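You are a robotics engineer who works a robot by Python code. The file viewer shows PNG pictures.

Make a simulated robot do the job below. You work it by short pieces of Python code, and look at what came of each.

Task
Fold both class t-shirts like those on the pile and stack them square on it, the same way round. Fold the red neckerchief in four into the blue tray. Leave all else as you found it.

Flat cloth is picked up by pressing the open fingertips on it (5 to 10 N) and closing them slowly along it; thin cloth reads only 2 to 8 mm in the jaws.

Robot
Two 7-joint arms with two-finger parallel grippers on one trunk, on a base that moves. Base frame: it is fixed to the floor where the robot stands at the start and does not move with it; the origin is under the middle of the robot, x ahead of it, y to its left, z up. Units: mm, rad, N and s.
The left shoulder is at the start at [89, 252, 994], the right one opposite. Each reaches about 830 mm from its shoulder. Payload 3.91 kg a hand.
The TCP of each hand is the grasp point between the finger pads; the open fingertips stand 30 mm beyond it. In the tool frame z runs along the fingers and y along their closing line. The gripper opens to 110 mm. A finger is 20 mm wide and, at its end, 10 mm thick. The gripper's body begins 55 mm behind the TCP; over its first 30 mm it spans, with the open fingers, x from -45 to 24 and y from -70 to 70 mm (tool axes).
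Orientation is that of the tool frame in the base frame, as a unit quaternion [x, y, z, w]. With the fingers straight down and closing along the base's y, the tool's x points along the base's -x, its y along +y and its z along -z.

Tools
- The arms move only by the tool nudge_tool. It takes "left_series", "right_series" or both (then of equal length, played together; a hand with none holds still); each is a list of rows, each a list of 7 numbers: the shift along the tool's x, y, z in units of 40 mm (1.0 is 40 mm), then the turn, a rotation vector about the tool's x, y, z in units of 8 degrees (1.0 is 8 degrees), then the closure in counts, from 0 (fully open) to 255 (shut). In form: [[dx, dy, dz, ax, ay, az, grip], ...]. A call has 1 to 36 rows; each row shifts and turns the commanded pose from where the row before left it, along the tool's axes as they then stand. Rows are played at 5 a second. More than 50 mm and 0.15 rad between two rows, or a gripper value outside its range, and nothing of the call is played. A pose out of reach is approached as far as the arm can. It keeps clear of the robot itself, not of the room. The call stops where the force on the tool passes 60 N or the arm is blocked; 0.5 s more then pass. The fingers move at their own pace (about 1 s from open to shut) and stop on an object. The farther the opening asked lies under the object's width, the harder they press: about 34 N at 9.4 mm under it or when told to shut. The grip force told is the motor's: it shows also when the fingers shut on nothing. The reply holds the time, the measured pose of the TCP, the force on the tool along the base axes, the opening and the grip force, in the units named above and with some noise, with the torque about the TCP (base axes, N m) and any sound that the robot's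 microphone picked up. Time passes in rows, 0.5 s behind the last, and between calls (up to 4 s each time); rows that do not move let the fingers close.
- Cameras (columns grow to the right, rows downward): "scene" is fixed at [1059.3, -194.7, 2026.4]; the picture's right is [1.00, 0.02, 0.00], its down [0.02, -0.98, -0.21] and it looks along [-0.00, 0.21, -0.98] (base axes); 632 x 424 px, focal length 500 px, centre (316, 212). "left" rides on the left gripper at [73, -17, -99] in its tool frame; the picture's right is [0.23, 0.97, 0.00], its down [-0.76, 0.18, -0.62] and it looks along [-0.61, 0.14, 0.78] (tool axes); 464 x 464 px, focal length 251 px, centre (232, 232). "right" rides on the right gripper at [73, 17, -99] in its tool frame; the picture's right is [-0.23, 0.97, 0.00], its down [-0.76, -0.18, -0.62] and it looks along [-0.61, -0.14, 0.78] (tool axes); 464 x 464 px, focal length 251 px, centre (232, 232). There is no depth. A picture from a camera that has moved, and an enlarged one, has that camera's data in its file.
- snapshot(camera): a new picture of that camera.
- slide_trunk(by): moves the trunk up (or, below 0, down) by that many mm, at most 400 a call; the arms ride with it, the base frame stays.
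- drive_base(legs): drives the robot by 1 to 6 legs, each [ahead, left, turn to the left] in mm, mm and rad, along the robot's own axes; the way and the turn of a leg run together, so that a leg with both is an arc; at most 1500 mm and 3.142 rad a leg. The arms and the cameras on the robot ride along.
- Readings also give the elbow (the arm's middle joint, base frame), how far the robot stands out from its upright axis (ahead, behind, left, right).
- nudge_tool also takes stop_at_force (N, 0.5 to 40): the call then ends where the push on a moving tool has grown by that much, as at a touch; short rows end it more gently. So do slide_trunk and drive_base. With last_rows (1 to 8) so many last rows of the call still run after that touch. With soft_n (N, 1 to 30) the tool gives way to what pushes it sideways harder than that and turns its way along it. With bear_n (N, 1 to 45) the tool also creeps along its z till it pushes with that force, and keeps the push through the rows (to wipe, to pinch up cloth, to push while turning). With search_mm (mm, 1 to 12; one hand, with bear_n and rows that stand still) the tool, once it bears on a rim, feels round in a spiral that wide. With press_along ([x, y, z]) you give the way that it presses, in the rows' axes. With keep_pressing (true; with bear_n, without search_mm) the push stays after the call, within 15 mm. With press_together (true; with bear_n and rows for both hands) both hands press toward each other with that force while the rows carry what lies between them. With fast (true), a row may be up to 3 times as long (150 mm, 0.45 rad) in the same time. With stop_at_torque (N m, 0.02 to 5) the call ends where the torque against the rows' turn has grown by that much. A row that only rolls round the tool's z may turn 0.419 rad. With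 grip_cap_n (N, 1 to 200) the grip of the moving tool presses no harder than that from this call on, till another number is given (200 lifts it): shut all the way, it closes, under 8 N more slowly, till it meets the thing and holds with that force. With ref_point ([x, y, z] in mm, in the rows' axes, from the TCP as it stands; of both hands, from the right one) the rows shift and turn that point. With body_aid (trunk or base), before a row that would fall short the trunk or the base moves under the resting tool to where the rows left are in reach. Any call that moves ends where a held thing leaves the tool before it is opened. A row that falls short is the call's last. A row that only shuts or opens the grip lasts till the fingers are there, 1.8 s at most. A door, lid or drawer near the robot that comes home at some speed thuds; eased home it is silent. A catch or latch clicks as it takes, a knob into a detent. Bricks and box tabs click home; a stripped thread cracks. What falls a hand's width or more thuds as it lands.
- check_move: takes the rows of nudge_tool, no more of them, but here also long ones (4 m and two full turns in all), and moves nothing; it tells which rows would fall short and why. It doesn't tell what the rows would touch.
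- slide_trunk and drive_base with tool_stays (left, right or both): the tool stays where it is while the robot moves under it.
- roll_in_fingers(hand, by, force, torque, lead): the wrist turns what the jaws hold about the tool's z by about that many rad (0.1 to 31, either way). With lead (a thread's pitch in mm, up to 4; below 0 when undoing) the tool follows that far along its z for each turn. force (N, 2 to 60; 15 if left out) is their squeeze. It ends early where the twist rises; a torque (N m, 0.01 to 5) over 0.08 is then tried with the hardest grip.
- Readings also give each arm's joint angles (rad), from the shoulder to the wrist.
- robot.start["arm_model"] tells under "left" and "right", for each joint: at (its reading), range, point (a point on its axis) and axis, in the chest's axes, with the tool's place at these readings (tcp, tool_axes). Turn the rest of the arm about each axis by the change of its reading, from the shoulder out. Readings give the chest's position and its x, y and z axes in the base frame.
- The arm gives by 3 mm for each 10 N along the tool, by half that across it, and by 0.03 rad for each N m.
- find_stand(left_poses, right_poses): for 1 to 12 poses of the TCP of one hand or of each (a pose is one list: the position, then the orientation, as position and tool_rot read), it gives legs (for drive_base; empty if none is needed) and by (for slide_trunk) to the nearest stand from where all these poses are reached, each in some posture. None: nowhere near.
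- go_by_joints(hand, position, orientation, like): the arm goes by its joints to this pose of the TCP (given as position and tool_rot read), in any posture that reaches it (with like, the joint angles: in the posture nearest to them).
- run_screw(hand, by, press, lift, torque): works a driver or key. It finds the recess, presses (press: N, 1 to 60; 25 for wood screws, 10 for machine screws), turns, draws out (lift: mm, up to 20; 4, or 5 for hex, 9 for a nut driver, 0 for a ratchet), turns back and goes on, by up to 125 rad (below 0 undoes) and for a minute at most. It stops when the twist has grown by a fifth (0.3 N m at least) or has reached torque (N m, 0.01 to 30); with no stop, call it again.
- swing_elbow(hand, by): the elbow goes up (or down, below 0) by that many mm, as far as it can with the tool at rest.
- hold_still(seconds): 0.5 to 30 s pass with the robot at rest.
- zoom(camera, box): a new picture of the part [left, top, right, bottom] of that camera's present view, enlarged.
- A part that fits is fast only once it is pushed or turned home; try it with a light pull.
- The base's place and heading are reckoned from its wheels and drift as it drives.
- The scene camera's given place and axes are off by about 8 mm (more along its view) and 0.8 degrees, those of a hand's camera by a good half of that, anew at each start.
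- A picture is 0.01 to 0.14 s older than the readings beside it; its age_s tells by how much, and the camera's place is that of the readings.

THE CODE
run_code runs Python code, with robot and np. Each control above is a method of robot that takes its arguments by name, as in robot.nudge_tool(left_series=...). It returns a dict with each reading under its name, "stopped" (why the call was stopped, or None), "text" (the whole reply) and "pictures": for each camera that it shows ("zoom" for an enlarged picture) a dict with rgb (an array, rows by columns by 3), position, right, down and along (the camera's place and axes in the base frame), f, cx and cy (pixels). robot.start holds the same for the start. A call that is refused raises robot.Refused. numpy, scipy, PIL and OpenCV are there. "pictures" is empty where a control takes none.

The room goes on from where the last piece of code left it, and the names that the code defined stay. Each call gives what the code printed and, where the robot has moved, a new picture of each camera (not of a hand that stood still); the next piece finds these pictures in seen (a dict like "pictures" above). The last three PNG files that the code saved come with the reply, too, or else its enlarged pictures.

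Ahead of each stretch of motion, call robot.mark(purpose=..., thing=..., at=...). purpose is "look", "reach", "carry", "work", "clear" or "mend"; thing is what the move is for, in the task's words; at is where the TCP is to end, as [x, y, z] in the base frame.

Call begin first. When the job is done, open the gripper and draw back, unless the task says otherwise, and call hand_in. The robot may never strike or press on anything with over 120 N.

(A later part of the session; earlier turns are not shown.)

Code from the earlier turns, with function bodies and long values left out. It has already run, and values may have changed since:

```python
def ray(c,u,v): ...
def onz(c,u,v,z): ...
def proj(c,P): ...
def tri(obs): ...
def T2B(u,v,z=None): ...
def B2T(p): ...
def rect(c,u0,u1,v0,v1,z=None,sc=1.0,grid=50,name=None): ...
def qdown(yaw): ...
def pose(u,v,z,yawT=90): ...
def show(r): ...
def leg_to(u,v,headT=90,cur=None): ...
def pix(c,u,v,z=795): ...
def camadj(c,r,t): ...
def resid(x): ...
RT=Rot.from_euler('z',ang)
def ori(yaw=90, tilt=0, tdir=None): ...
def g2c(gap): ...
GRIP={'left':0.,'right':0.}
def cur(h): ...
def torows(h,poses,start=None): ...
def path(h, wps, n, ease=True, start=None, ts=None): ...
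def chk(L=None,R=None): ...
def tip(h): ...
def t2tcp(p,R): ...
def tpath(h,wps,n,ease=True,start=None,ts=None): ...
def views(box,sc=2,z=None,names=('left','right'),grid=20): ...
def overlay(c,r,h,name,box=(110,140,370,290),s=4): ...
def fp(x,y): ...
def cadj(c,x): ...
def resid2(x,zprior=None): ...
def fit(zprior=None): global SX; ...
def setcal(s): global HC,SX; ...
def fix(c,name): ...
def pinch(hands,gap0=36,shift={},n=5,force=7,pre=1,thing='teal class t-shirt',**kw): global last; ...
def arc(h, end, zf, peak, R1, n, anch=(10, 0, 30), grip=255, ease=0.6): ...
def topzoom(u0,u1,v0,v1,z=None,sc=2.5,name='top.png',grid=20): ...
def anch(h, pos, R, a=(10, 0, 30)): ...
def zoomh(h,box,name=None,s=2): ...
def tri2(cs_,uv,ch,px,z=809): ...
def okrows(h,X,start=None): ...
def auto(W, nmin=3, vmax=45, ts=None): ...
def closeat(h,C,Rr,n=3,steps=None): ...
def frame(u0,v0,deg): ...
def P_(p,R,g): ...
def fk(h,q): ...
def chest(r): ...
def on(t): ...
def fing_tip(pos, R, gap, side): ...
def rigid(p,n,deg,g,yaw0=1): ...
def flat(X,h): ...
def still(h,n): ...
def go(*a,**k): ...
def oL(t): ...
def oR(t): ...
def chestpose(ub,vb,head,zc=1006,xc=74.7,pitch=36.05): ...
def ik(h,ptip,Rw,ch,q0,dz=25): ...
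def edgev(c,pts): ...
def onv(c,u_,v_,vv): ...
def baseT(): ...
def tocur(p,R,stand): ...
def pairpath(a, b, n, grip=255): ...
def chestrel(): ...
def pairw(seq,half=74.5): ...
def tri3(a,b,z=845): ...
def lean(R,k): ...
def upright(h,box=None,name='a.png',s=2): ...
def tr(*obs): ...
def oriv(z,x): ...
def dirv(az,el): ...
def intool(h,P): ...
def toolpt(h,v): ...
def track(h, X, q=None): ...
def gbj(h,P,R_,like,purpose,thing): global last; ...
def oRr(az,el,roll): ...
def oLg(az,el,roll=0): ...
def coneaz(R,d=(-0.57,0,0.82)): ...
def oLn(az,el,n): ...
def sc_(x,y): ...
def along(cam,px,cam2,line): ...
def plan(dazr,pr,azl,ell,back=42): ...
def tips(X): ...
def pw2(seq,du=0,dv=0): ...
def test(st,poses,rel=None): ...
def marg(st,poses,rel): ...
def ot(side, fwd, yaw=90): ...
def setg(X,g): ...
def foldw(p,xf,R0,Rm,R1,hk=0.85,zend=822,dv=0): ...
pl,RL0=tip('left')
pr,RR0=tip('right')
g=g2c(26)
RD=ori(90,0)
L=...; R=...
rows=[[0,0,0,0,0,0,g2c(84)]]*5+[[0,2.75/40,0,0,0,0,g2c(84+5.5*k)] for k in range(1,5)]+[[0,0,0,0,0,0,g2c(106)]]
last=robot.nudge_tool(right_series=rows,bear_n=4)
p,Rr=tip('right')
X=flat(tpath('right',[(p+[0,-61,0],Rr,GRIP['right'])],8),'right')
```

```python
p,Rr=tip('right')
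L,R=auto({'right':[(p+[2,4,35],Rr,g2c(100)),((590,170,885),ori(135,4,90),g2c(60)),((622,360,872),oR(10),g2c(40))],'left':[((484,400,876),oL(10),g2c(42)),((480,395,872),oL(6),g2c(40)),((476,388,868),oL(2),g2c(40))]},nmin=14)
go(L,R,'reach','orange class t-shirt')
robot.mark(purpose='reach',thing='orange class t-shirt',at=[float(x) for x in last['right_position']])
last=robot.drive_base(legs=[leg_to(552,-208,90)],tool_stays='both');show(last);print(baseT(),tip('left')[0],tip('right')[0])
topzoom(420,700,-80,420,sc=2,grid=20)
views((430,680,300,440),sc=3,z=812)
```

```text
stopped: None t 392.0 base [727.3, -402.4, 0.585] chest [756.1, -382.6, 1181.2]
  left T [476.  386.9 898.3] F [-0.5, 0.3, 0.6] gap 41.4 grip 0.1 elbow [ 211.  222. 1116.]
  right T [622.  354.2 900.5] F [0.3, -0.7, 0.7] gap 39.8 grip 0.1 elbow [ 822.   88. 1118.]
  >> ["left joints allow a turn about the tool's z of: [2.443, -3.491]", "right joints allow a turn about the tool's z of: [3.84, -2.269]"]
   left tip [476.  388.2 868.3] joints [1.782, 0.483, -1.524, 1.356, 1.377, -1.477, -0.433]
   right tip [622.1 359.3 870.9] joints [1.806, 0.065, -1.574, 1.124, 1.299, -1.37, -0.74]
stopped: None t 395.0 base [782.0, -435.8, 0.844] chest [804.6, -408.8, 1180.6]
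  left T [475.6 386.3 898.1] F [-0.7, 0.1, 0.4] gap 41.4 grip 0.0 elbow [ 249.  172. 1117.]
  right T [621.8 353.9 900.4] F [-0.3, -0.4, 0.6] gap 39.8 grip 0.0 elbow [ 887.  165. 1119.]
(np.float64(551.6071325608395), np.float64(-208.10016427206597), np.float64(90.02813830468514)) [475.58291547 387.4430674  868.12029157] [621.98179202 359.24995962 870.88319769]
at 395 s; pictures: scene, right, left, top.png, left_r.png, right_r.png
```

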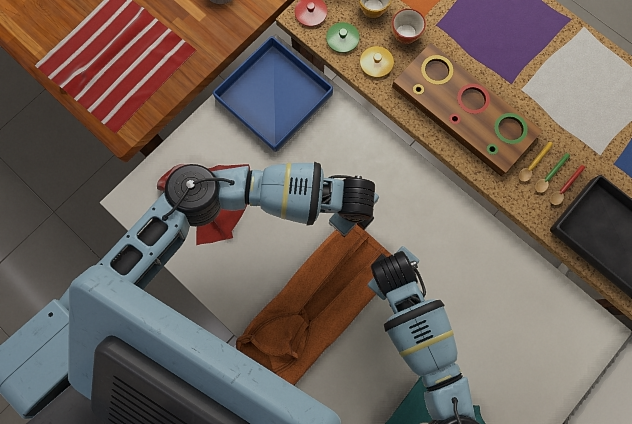

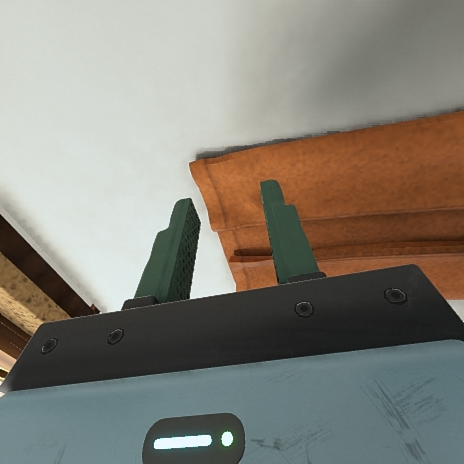

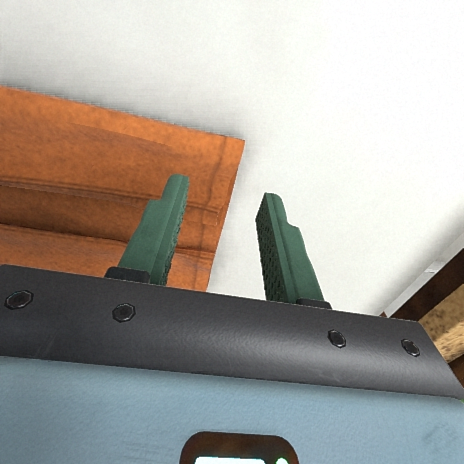

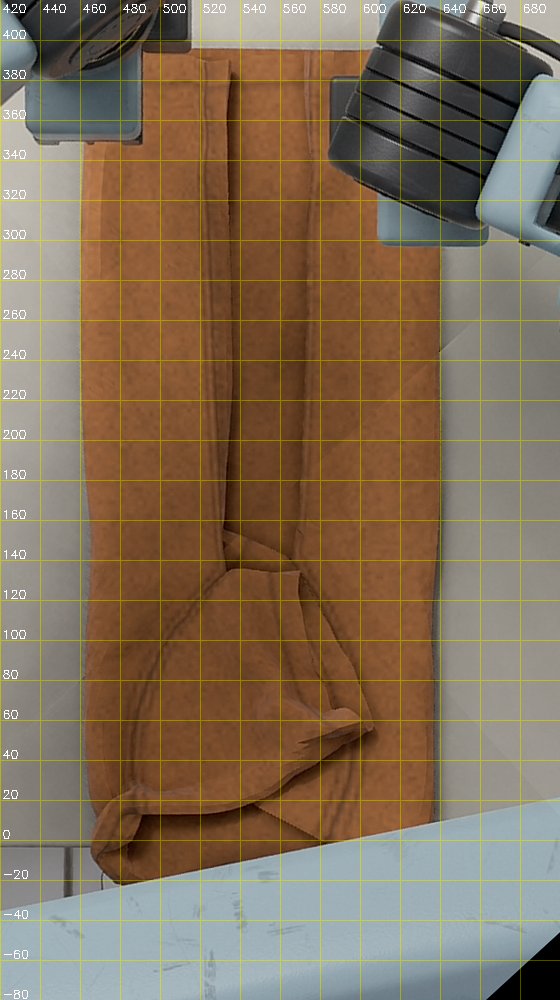

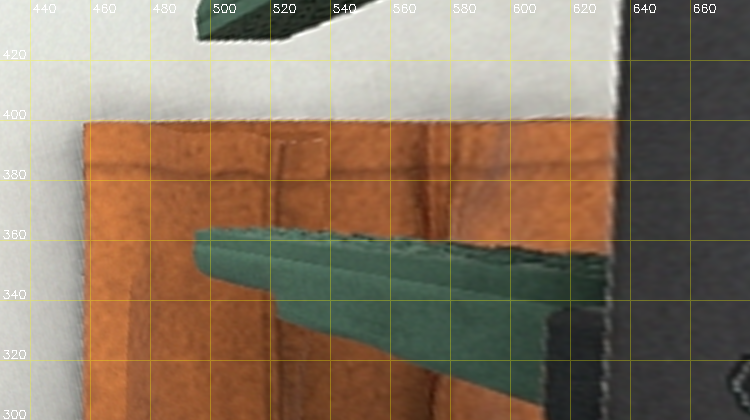

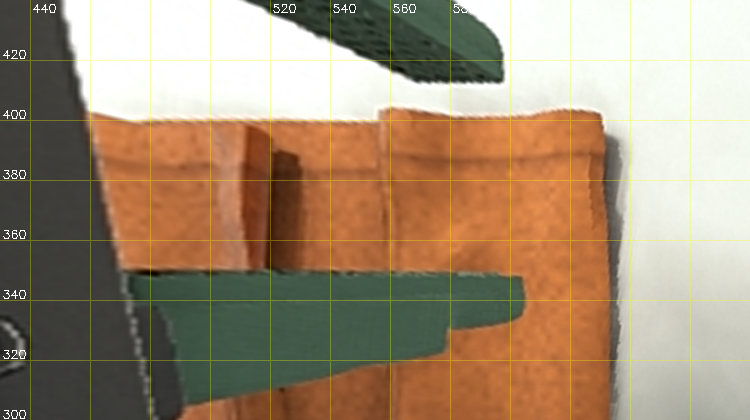

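```python
g=g2c(38)
L,R=auto({'left':[((476,387,840),oL(-4),g),((476,386,813),oL(-6),g)],'right':[((617,384,842),oR(-2),g),((616,387,814),oR(-6),g)]},nmin=6)
go(L,R,'reach','orange class t-shirt')
sl=-8*np.sign((RT.inv()*oL(0)).apply([0,1,0])[1]);sr=-8*np.sign((RT.inv()*oR(0)).apply([0,1,0])[1]);print(sl,sr)
pinch(['left','right'],gap0=38,shift={'left':sl,'right':sr},n=5,force=7,pre=3,thing='orange class t-shirt')
zl=zoomh('left',(140,90,330,280),'l.png',s=1.5);zr=zoomh('right',(130,90,320,280),'r.png',s=1.5)
```

```text
stopped: None t 396.6 base [782.1, -435.8, 0.844] chest [805.0, -408.9, 1180.6]
  left T [475.9 389.2 843.2] F [-0.9, -0.2, 0.6] gap 38.5 grip 0.1 elbow [ 290.  169. 1088.]
  right T [616.1 390.4 843.8] F [0.3, -0.3, 0.6] gap 39.8 grip 0.0 elbow [ 801.  169. 1089.]
  >> ["left joints allow a turn about the tool's z of: [2.094, -3.84]", "right joints allow a turn about the tool's z of: [3.84, -2.094]"]
   left tip [475.9 386.1 813.4] joints [1.714, 0.115, -1.534, 0.859, 1.443, -1.484, -0.826]
   right tip [616.1 387.3 814. ] joints [1.717, 0.084, -1.539, 0.824, 1.447, -1.48, -0.829]
-8.0 8.0
stopped: None t 398.5 base [782.2, -435.8, 0.844] chest [804.5, -409.2, 1180.7]
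  left T [476.1 380.9 835. ] F [-0.3, 1.2, 7.3] gap 6.9 grip 11.8 elbow [ 283.  167. 1082.]
  right T [615.7 381.1 837.8] F [1.3, 0.9, 7.4] gap 7.0 grip 17.2 elbow [ 811.  168. 1084.]
   left tip [476.2 377.9 805.2]
   right tip [615.5 378.1 808. ]
at 399 s; pictures: scene, right, left, l.png, r.png
```

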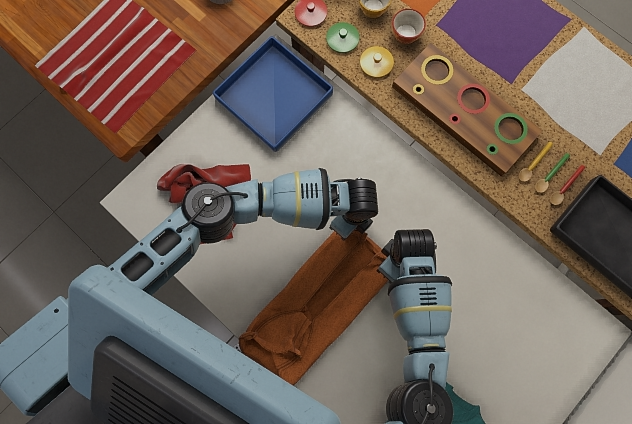

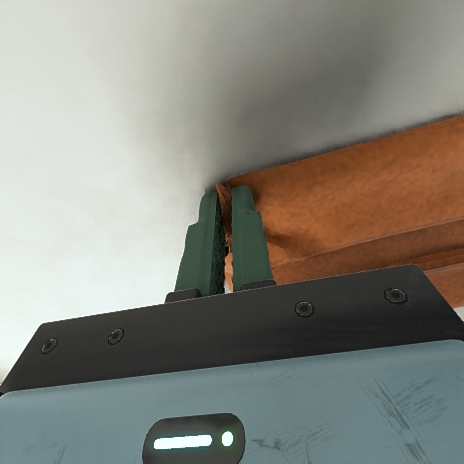

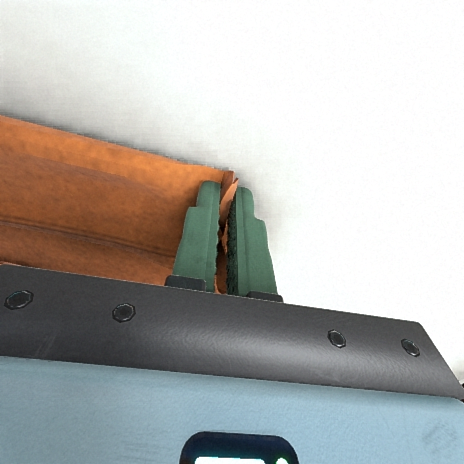

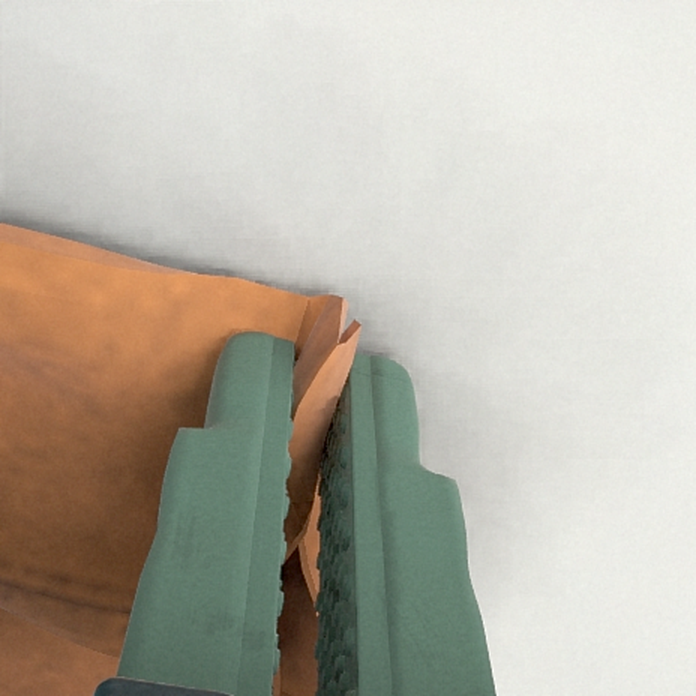

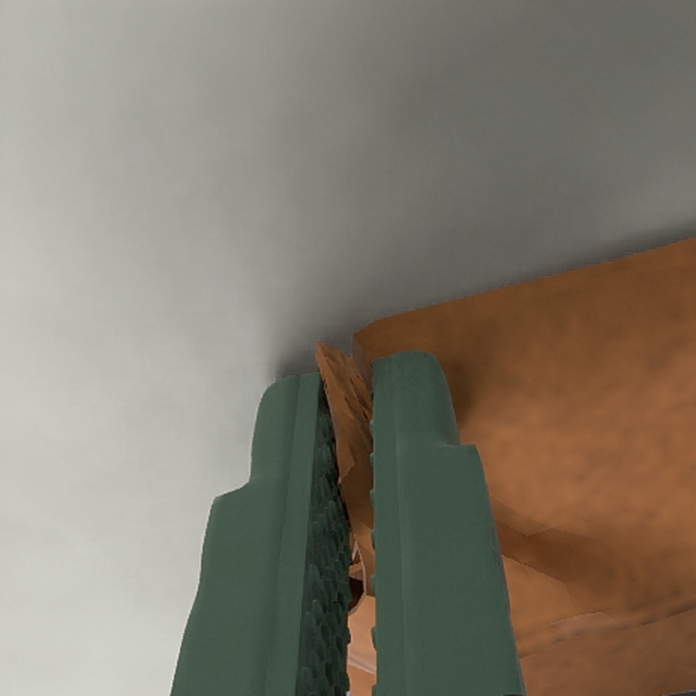

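```python
def pw3(seq,uL=476,uR=616,g=255):
    return {'left':[((uL,v,z),oL(t),g) for v,z,t in seq],'right':[((uR,v,z+1),oR(t),g) for v,z,t in seq]}
L,R=auto(pw3([(350,835,-2),(270,908,8),(185,972,22)]),nmin=12)
go(L,R,'work','orange class t-shirt')
robot.mark(purpose='work',thing='orange class t-shirt',at=[float(x) for x in last['right_position']])
last=robot.drive_base(legs=[leg_to(548,-505,90)],tool_stays='both');show(last);print(baseT(),tip('left')[0],tip('right')[0])
assert not last['stopped']
topzoom(420,700,-80,420,sc=2,grid=20)
L,R=auto(pw3([(100,916,34),(20,858,44),(-10,838,48)]),nmin=12);print(chk(L,R)['text'][:200])
W=pw3([(-10,838,48),(-60,850,62),(-50,820,78),(-4,813,80)]);print(chk(tpath('left',W['left'],20),tpath('right',W['right'],20))['text'][:400])
```

```text
stopped: None t 401.5 base [782.1, -435.8, 0.844] chest [804.9, -408.9, 1180.5]
  left T [476.4 173.4 997.8] F [0.2, 1.1, 0.0] gap 6.2 grip 9.3 elbow [ 174.  156. 1157.]
  right T [616.1 174.3 999. ] F [0.4, -0.3, 0.5] gap 6.2 grip 14.3 elbow [ 918.  159. 1160.]
  >> ["left joints allow a turn about the tool's z of: [3.316, -2.793]", "right joints allow a turn about the tool's z of: [2.793, -3.316]"]
   left tip [476.2 184.6 969.9] joints [1.916, 0.469, -1.511, 2.313, 1.187, -1.733, 0.234]
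   right tip [616.2 185.5 971.2] joints [1.927, 0.443, -1.518, 2.292, 1.194, -1.728, 0.239]
stopped: None t 408.4 base [577.1, -653.0, 0.839] chest [602.9, -626.1, 1180.3]
  left T [474.5 174.1 997.4] F [0.2, 0.8, -0.1] gap 6.2 grip 9.8 elbow [ 262. -118. 1163.]
  right T [613.3 174.6 998.6] F [-0.3, -0.1, 0.5] gap 6.2 grip 14.8 elbow [ 827. -119. 1164.]
(np.float64(542.9553285128444), np.float64(-506.5712621805822), np.float64(89.74165940711974)) [474.35284102 185.0826936  969.50277026] [613.38930456 185.88518195 970.79509927]
every row is in reach
every row is in reach
at 409 s; pictures: scene, right, left, top.png
```

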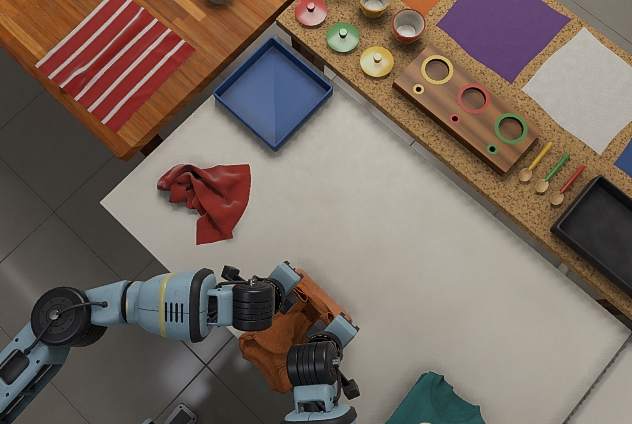

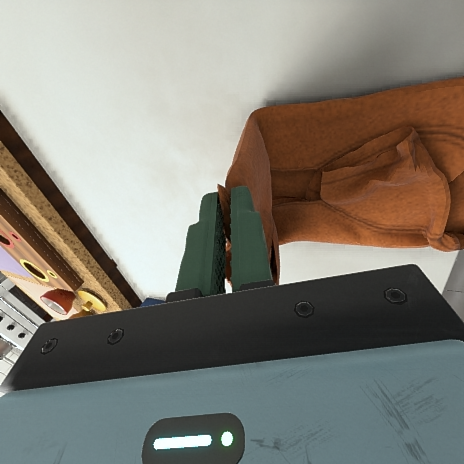

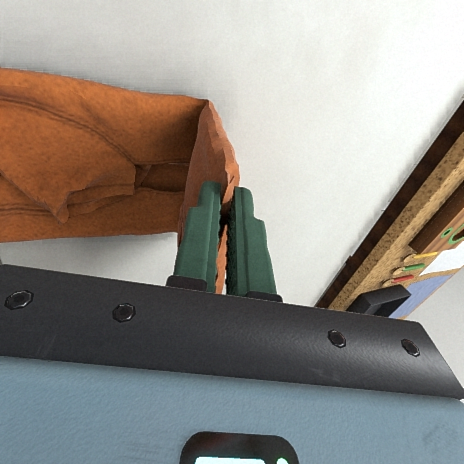

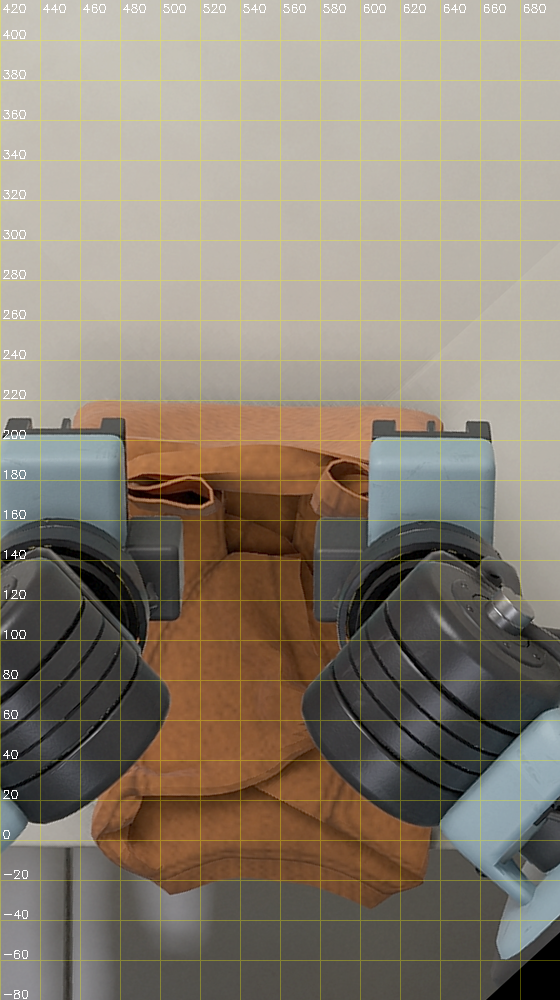

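```python
L,R=auto(pw3([(105,916,34),(32,858,44),(6,836,48)],475,614),nmin=13)
go(L,R,'work','orange class t-shirt')
topzoom(420,700,-80,260,sc=2.6,grid=20)
cl=upright('left',name='l.png',s=1.6);cr=upright('right',name='r.png',s=1.6)
```

```text
stopped: None t 411.7 base [577.1, -653.0, 0.839] chest [602.7, -626.5, 1180.7]
  left T [475.3 -16.8 856.7] F [1.2, 1.7, -0.3] gap 6.0 grip 9.5 elbow [ 176. -158. 1062.]
  right T [614.7 -16.6 858. ] F [-0.1, 0.3, 0.9] gap 4.9 grip 34.3 elbow [ 913. -158. 1064.]
  >> ["left joints allow a turn about the tool's z of: [4.014, -4.189]", "right joints allow a turn about the tool's z of: [4.189, -4.014]"]
   left tip [475.4   5.5 836.6] joints [1.635, 0.442, -1.827, 2.012, 0.276, -1.494, 0.223]
   right tip [614.7   5.6 837.8] joints [1.641, 0.443, -1.826, 2.014, 0.286, -1.492, 0.216]
at 413 s; pictures: scene, right, left, top.png, l.png, r.png
```

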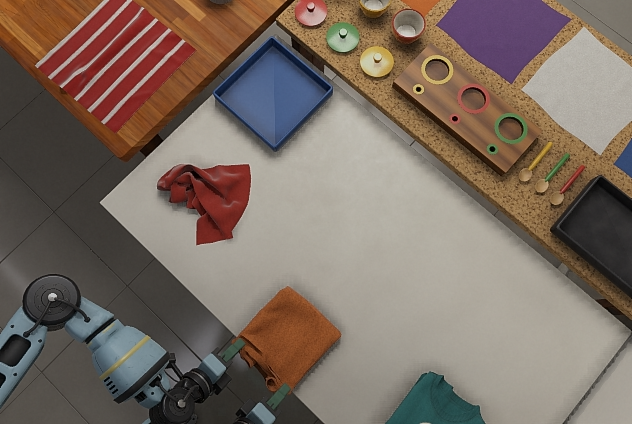

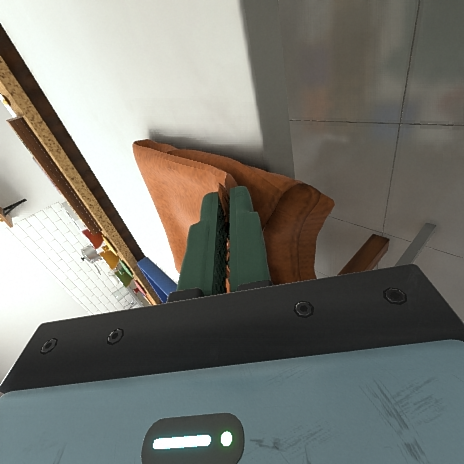

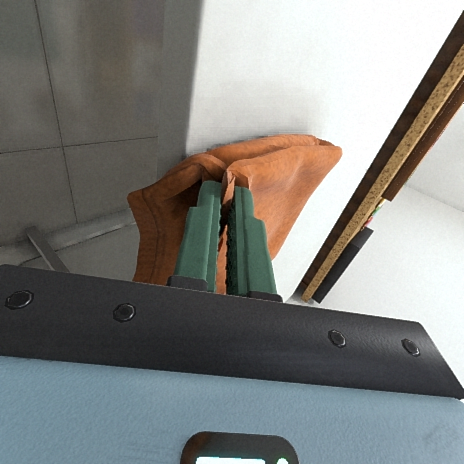

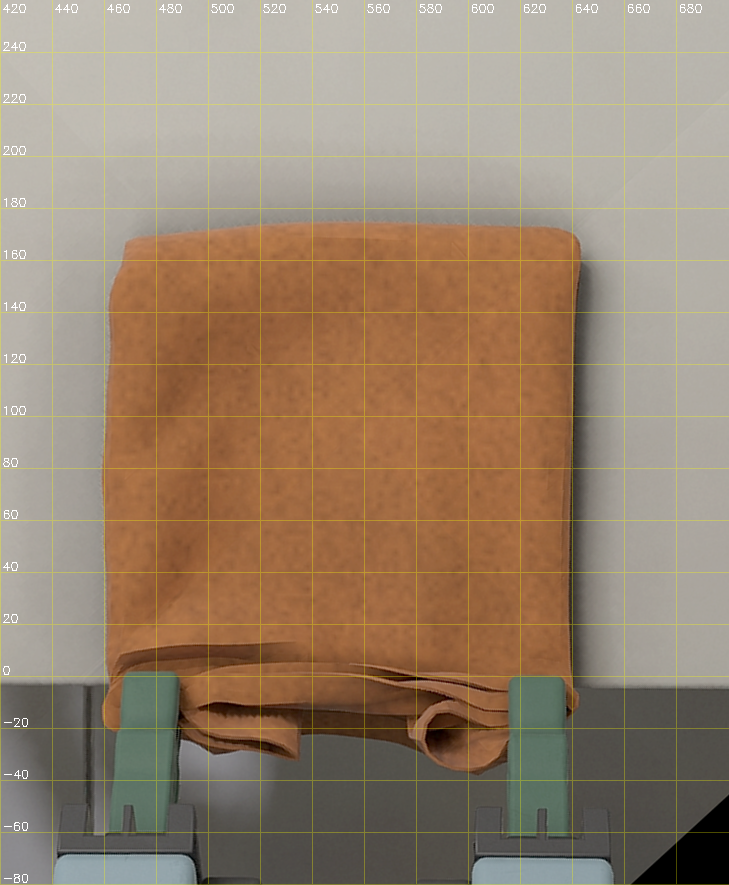

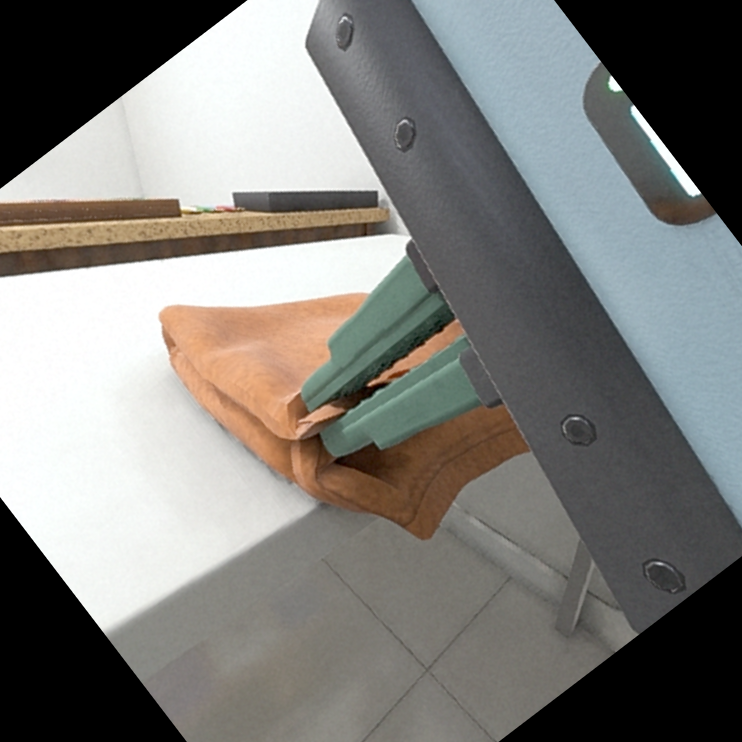

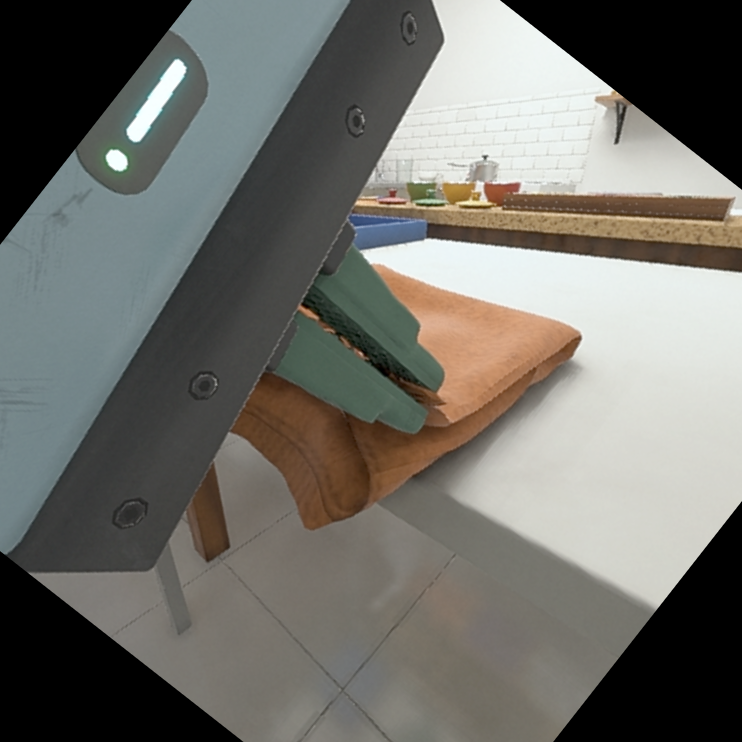

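```python
zl=upright('left',(150,110,310,270),'l.png',s=2);zr=upright('right',(150,110,310,270),'r.png',s=2)
zs3=zoomh('scene',(222,325,305,410),'zs.png',s=2.2)
```

```text
at 413 s; pictures: l.png, r.png, zs.png
```

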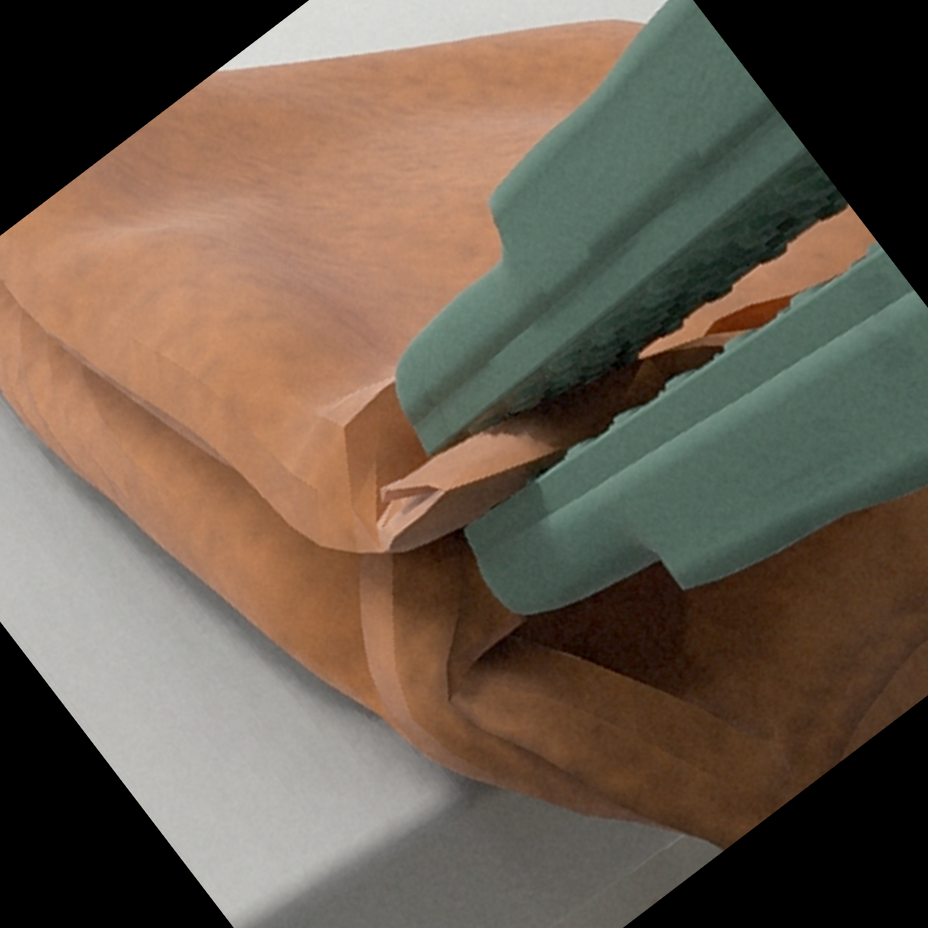

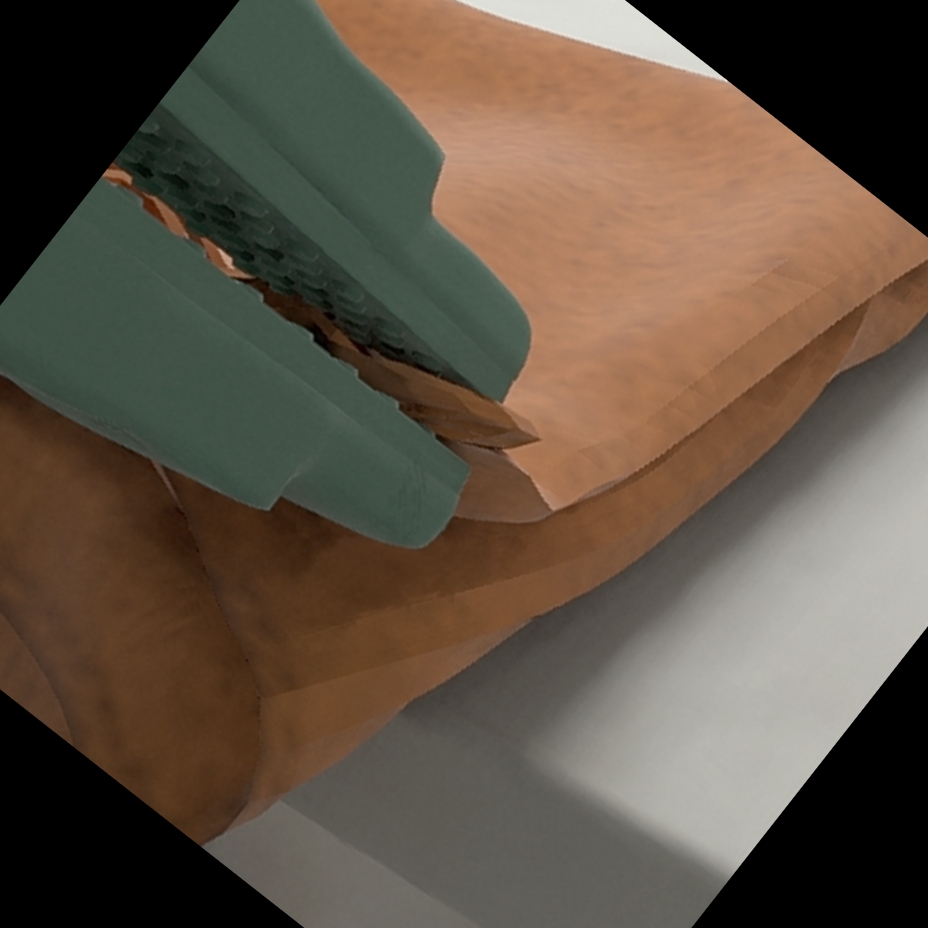

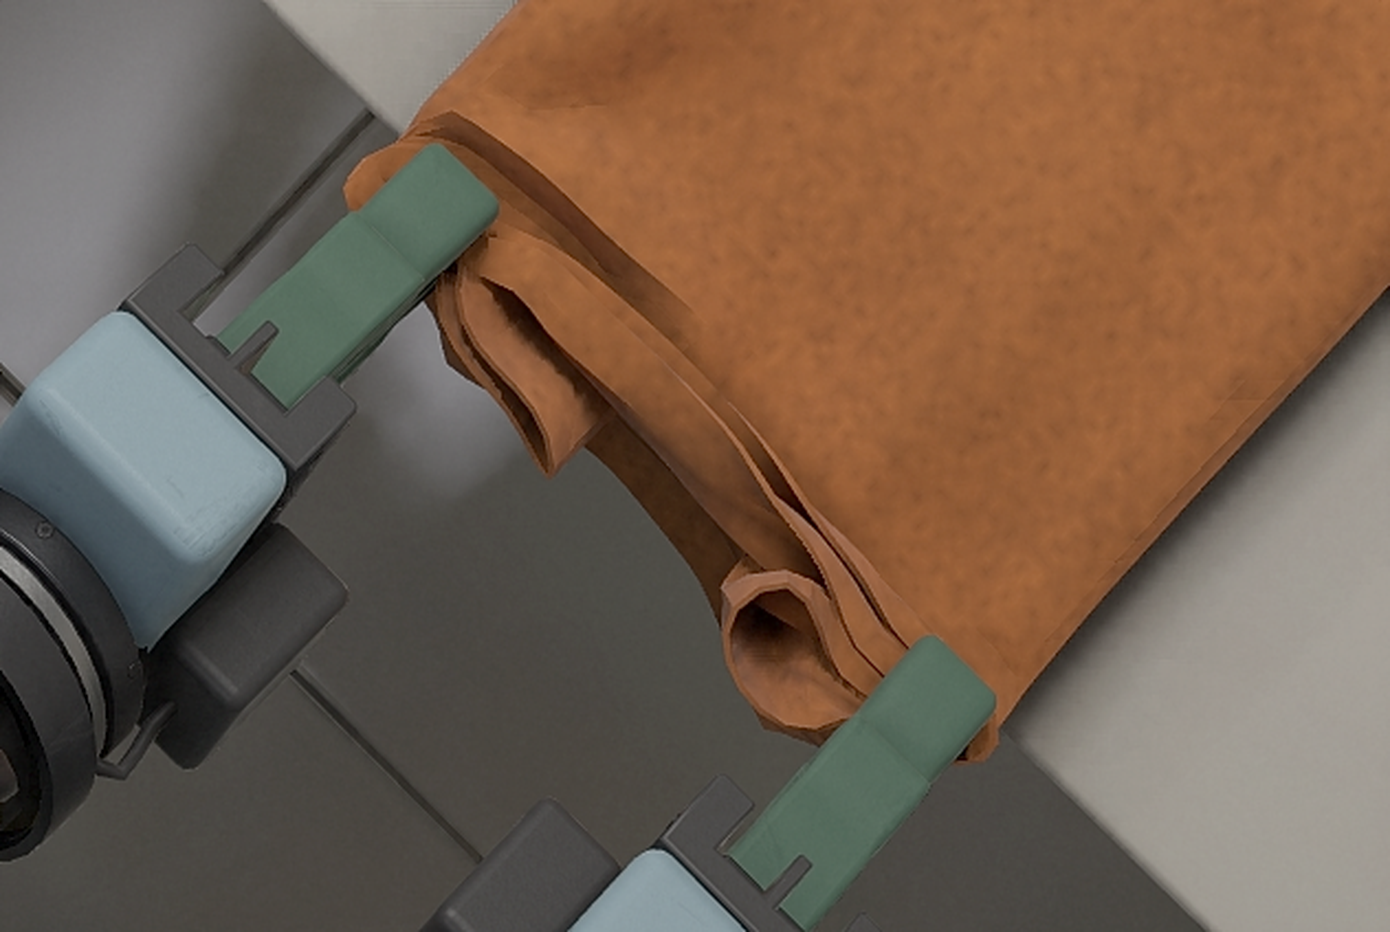

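```python
def both(seq,n,start=None,uL=475,uR=614,ease=False,g=None):
    W=pw3([s[:3] for s in seq],uL,uR);out=[]
    for h,u,o_ in(('left',uL,oL),('right',uR,oR)):
        st=None if start is None else (np.array([u,start[0],start[1]+(h=='right')],float),o_(start[2]))
        X=tpath(h,W[h],n,start=st,ease=ease)
        out.append(setg(X,g) if g is not None else X)
    return out
L,R=both([(14,836,52)],2)
g=g2c(22)
a,b=both([(17,841,52)],1,start=(14,836,52),g=g);L+=a;R+=b
a,b=both([(-8,846,54),(-34,862,50),(-20,890,42)],7,start=(17,841,52),g=g);L+=a;R+=b
go(L,R,'clear','orange class t-shirt')
topzoom(420,700,-80,260,sc=2.6,grid=20)
zl=upright('left',(60,40,340,320),'l.png',s=1.8);zr=upright('right',(124,40,404,320),'r.png',s=1.8)
```

```text
stopped: None t 415.8 base [577.1, -653.0, 0.839] chest [602.8, -626.5, 1180.6]
  left T [475.4 -39.5 912.6] F [0.3, 1.5, -0.4] gap 22.0 grip 0.0 elbow [ 169. -153. 1086.]
  right T [614.6 -40.3 913.2] F [0.0, -0.3, 0.3] gap 21.8 grip 0.0 elbow [ 922. -154. 1088.]
  >> ["left joints allow a turn about the tool's z of: [4.014, -4.189]", "right joints allow a turn about the tool's z of: [4.189, -4.014]"]
   left tip [475.3 -19.5 890.2] joints [1.702, 0.468, -1.696, 2.145, 0.511, -1.611, 0.152]
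   right tip [614.3 -20.2 890.9] joints [1.707, 0.475, -1.702, 2.154, 0.506, -1.599, 0.152]
at 416 s; pictures: scene, right, left, top.png, l.png, r.png
```

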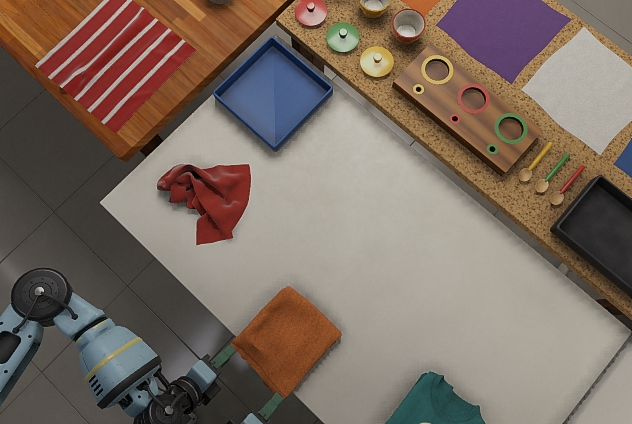

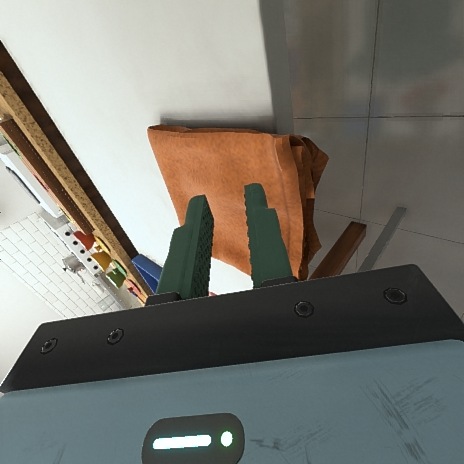

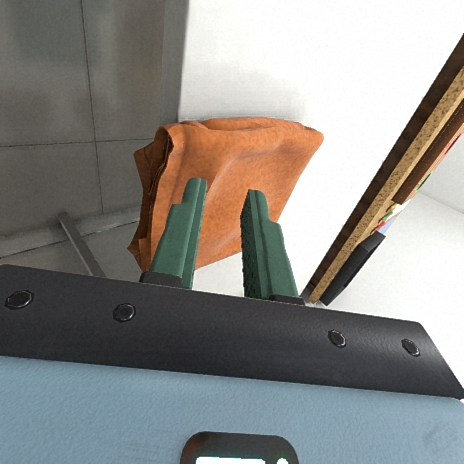

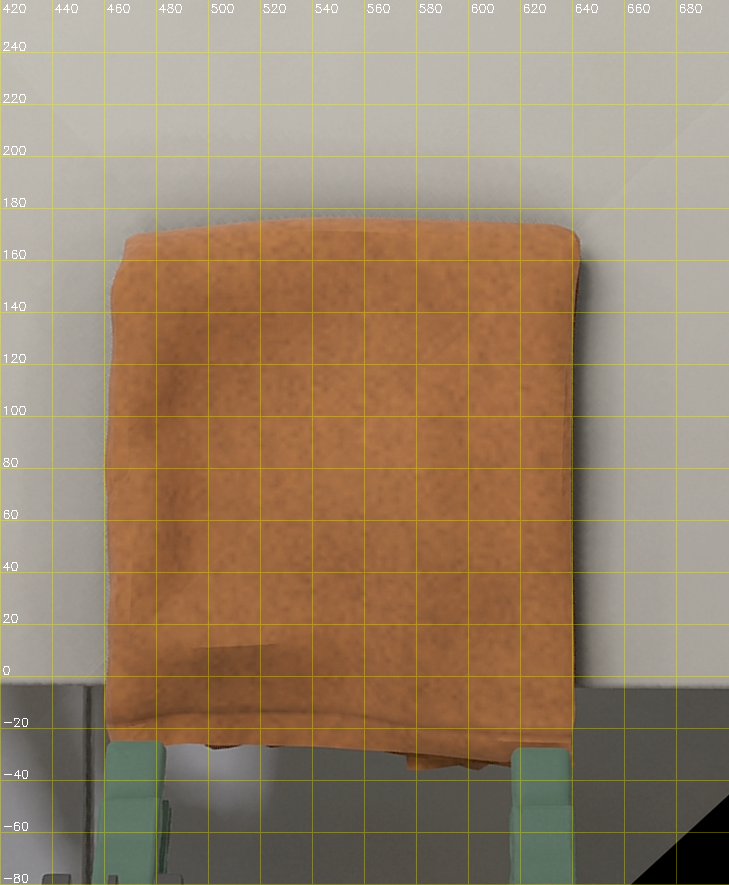

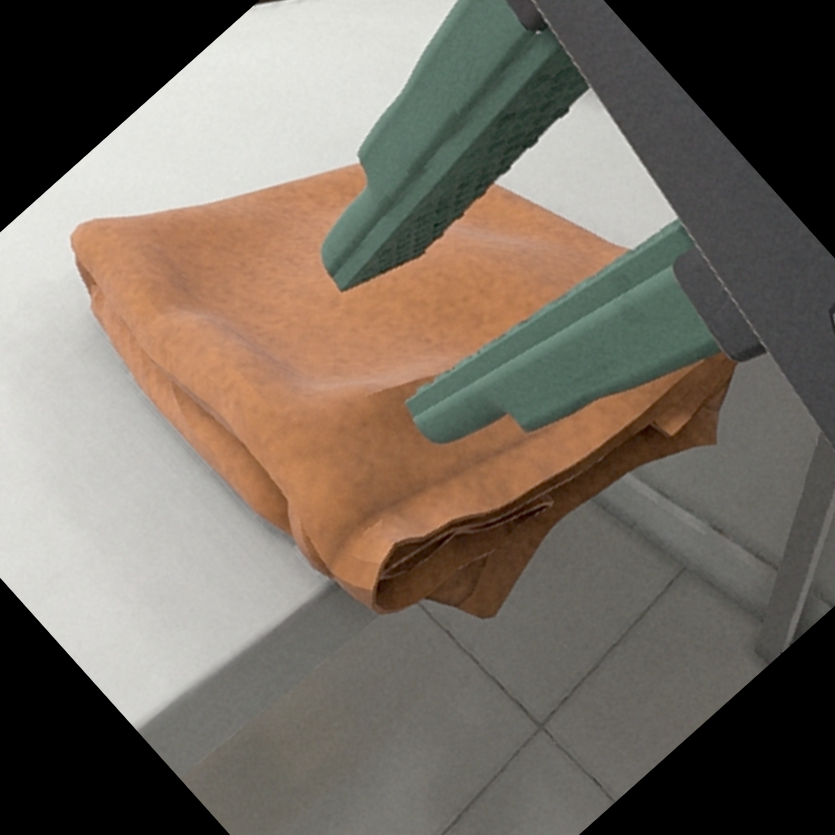

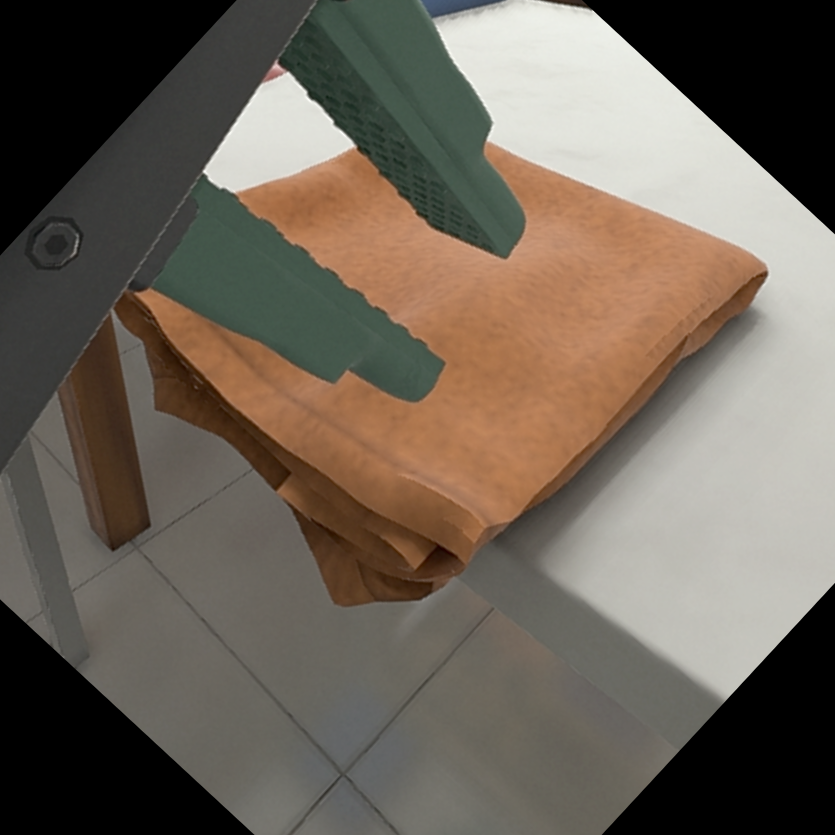

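```python
for px in [(135,727),(240,655),(332,585)]: print('L edge',np.round(B2T(onz(zl,*px,804.5)),1))
for px in [(726,700),(620,628),(520,555)]: print('R edge',np.round(B2T(onz(zr,*px,806)),1))
print('collar L',tr((zl,490,617),(zr,155,408)),'collar R',tr((zl,717,443),(zr,340,605)))
print('flap L end',tr((zl,548,500),(zr,197,385)),'flap R',tr((zl,670,435),(zr,280,490)))
for px in [(385,612),(430,600)]: print([np.round(B2T(onz(zl,*px,z))) for z in(795,802,810)])
for px in [(430,595),(465,572),(487,527)]: print([np.round(B2T(onz(zr,*px,z))) for z in(795,805,820)])
print('corners',tr((zl,72,240),(zr,487,143)),np.round(B2T(onz(zl,72,240,828))),np.round(B2T(onz(zr,767,270,828))),np.round(B2T(onz(zl,260,510,812))),np.round(B2T(onz(zr,560,490,814))))
```

```text
L edge [410.9   1.2 804.5]
L edge [4.355e+02 2.000e-01 8.045e+02]
L edge [462.    0.9 804.5]
R edge [686.1   0.  806. ]
R edge [ 6.612e+02 -7.000e-01  8.060e+02]
R edge [ 6.324e+02 -1.000e-01  8.060e+02]
collar L (array([493.5, -26.1, 787.7]), [0.5, 0.5]) collar R (array([598.6, -33.2, 786.4]), [0.5, 0.5])
flap L end (array([519. , -22.6, 810.8]), [0.1, 0.1]) flap R (array([570.2, -29.6, 806.3]), [0.4, 0.4])
[array([471.,  -9., 795.]), array([468., -13., 802.]), array([465., -18., 810.])]
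[array([482., -14., 795.]), array([479., -18., 802.]), array([475., -23., 810.])]
[array([618., -19., 795.]), array([623., -25., 805.]), array([629., -34., 820.])]
[array([621.,  -7., 795.]), array([625., -14., 805.]), array([631., -23., 820.])]
[array([616.,   9., 795.]), array([620.,   2., 805.]), array([627.,  -9., 820.])]
corners (array([470.3, 204.1, 820.9]), [1.0, 1.0]) [467. 192. 828.] [635. 154. 828.] [458.  29. 812.] [631.  19. 814.]
at 416 s; pictures: none, as the robot has not moved
```

```python
g=g2c(84)
W={'left':[((478,-66,862),oL(60),g2c(66)),((482,-64,820),oL(78),g),((483,-35,813),oL(80),g),((483,-3,812),oL(80),g)],
   'right':[((613,-66,863),oR(60),g2c(66)),((612,-64,821),oR(78),g),((611,-35,814),oR(80),g),((611,-4,813),oR(80),g)]}
L,R=auto(W,nmin=14);print(chk(L,R)['text'][:200])
go(L,R,'reach','orange class t-shirt')
zl=upright('left',(60,60,400,400),'l.png',s=1.8);zr=upright('right',(64,60,404,400),'r.png',s=1.8)
```

```text
every row is in reach
stopped: None t 419.1 base [577.1, -653.0, 0.839] chest [602.7, -626.4, 1180.3]
  left T [482.4 -32.3 817. ] F [1.3, 2.0, -1.2] gap 83.2 grip 0.2 elbow [ 203. -195.  977.]
  right T [610.7 -33.  817.4] F [0.0, -0.2, 1.0] gap 83.7 grip 0.0 elbow [ 888. -194.  980.]
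  >> ["left joints allow a turn about the tool's z of: [4.014, -3.316]", "right joints allow a turn about the tool's z of: [3.491, -3.84]"]
   left tip [482.4  -2.8 811.8] joints [1.358, 0.356, -1.969, 1.822, -0.545, -1.66, 0.386]
   right tip [610.9  -3.4 812.3] joints [1.368, 0.36, -1.981, 1.829, -0.539, -1.672, 0.386]
at 419 s; pictures: scene, right, left, l.png, r.png
```

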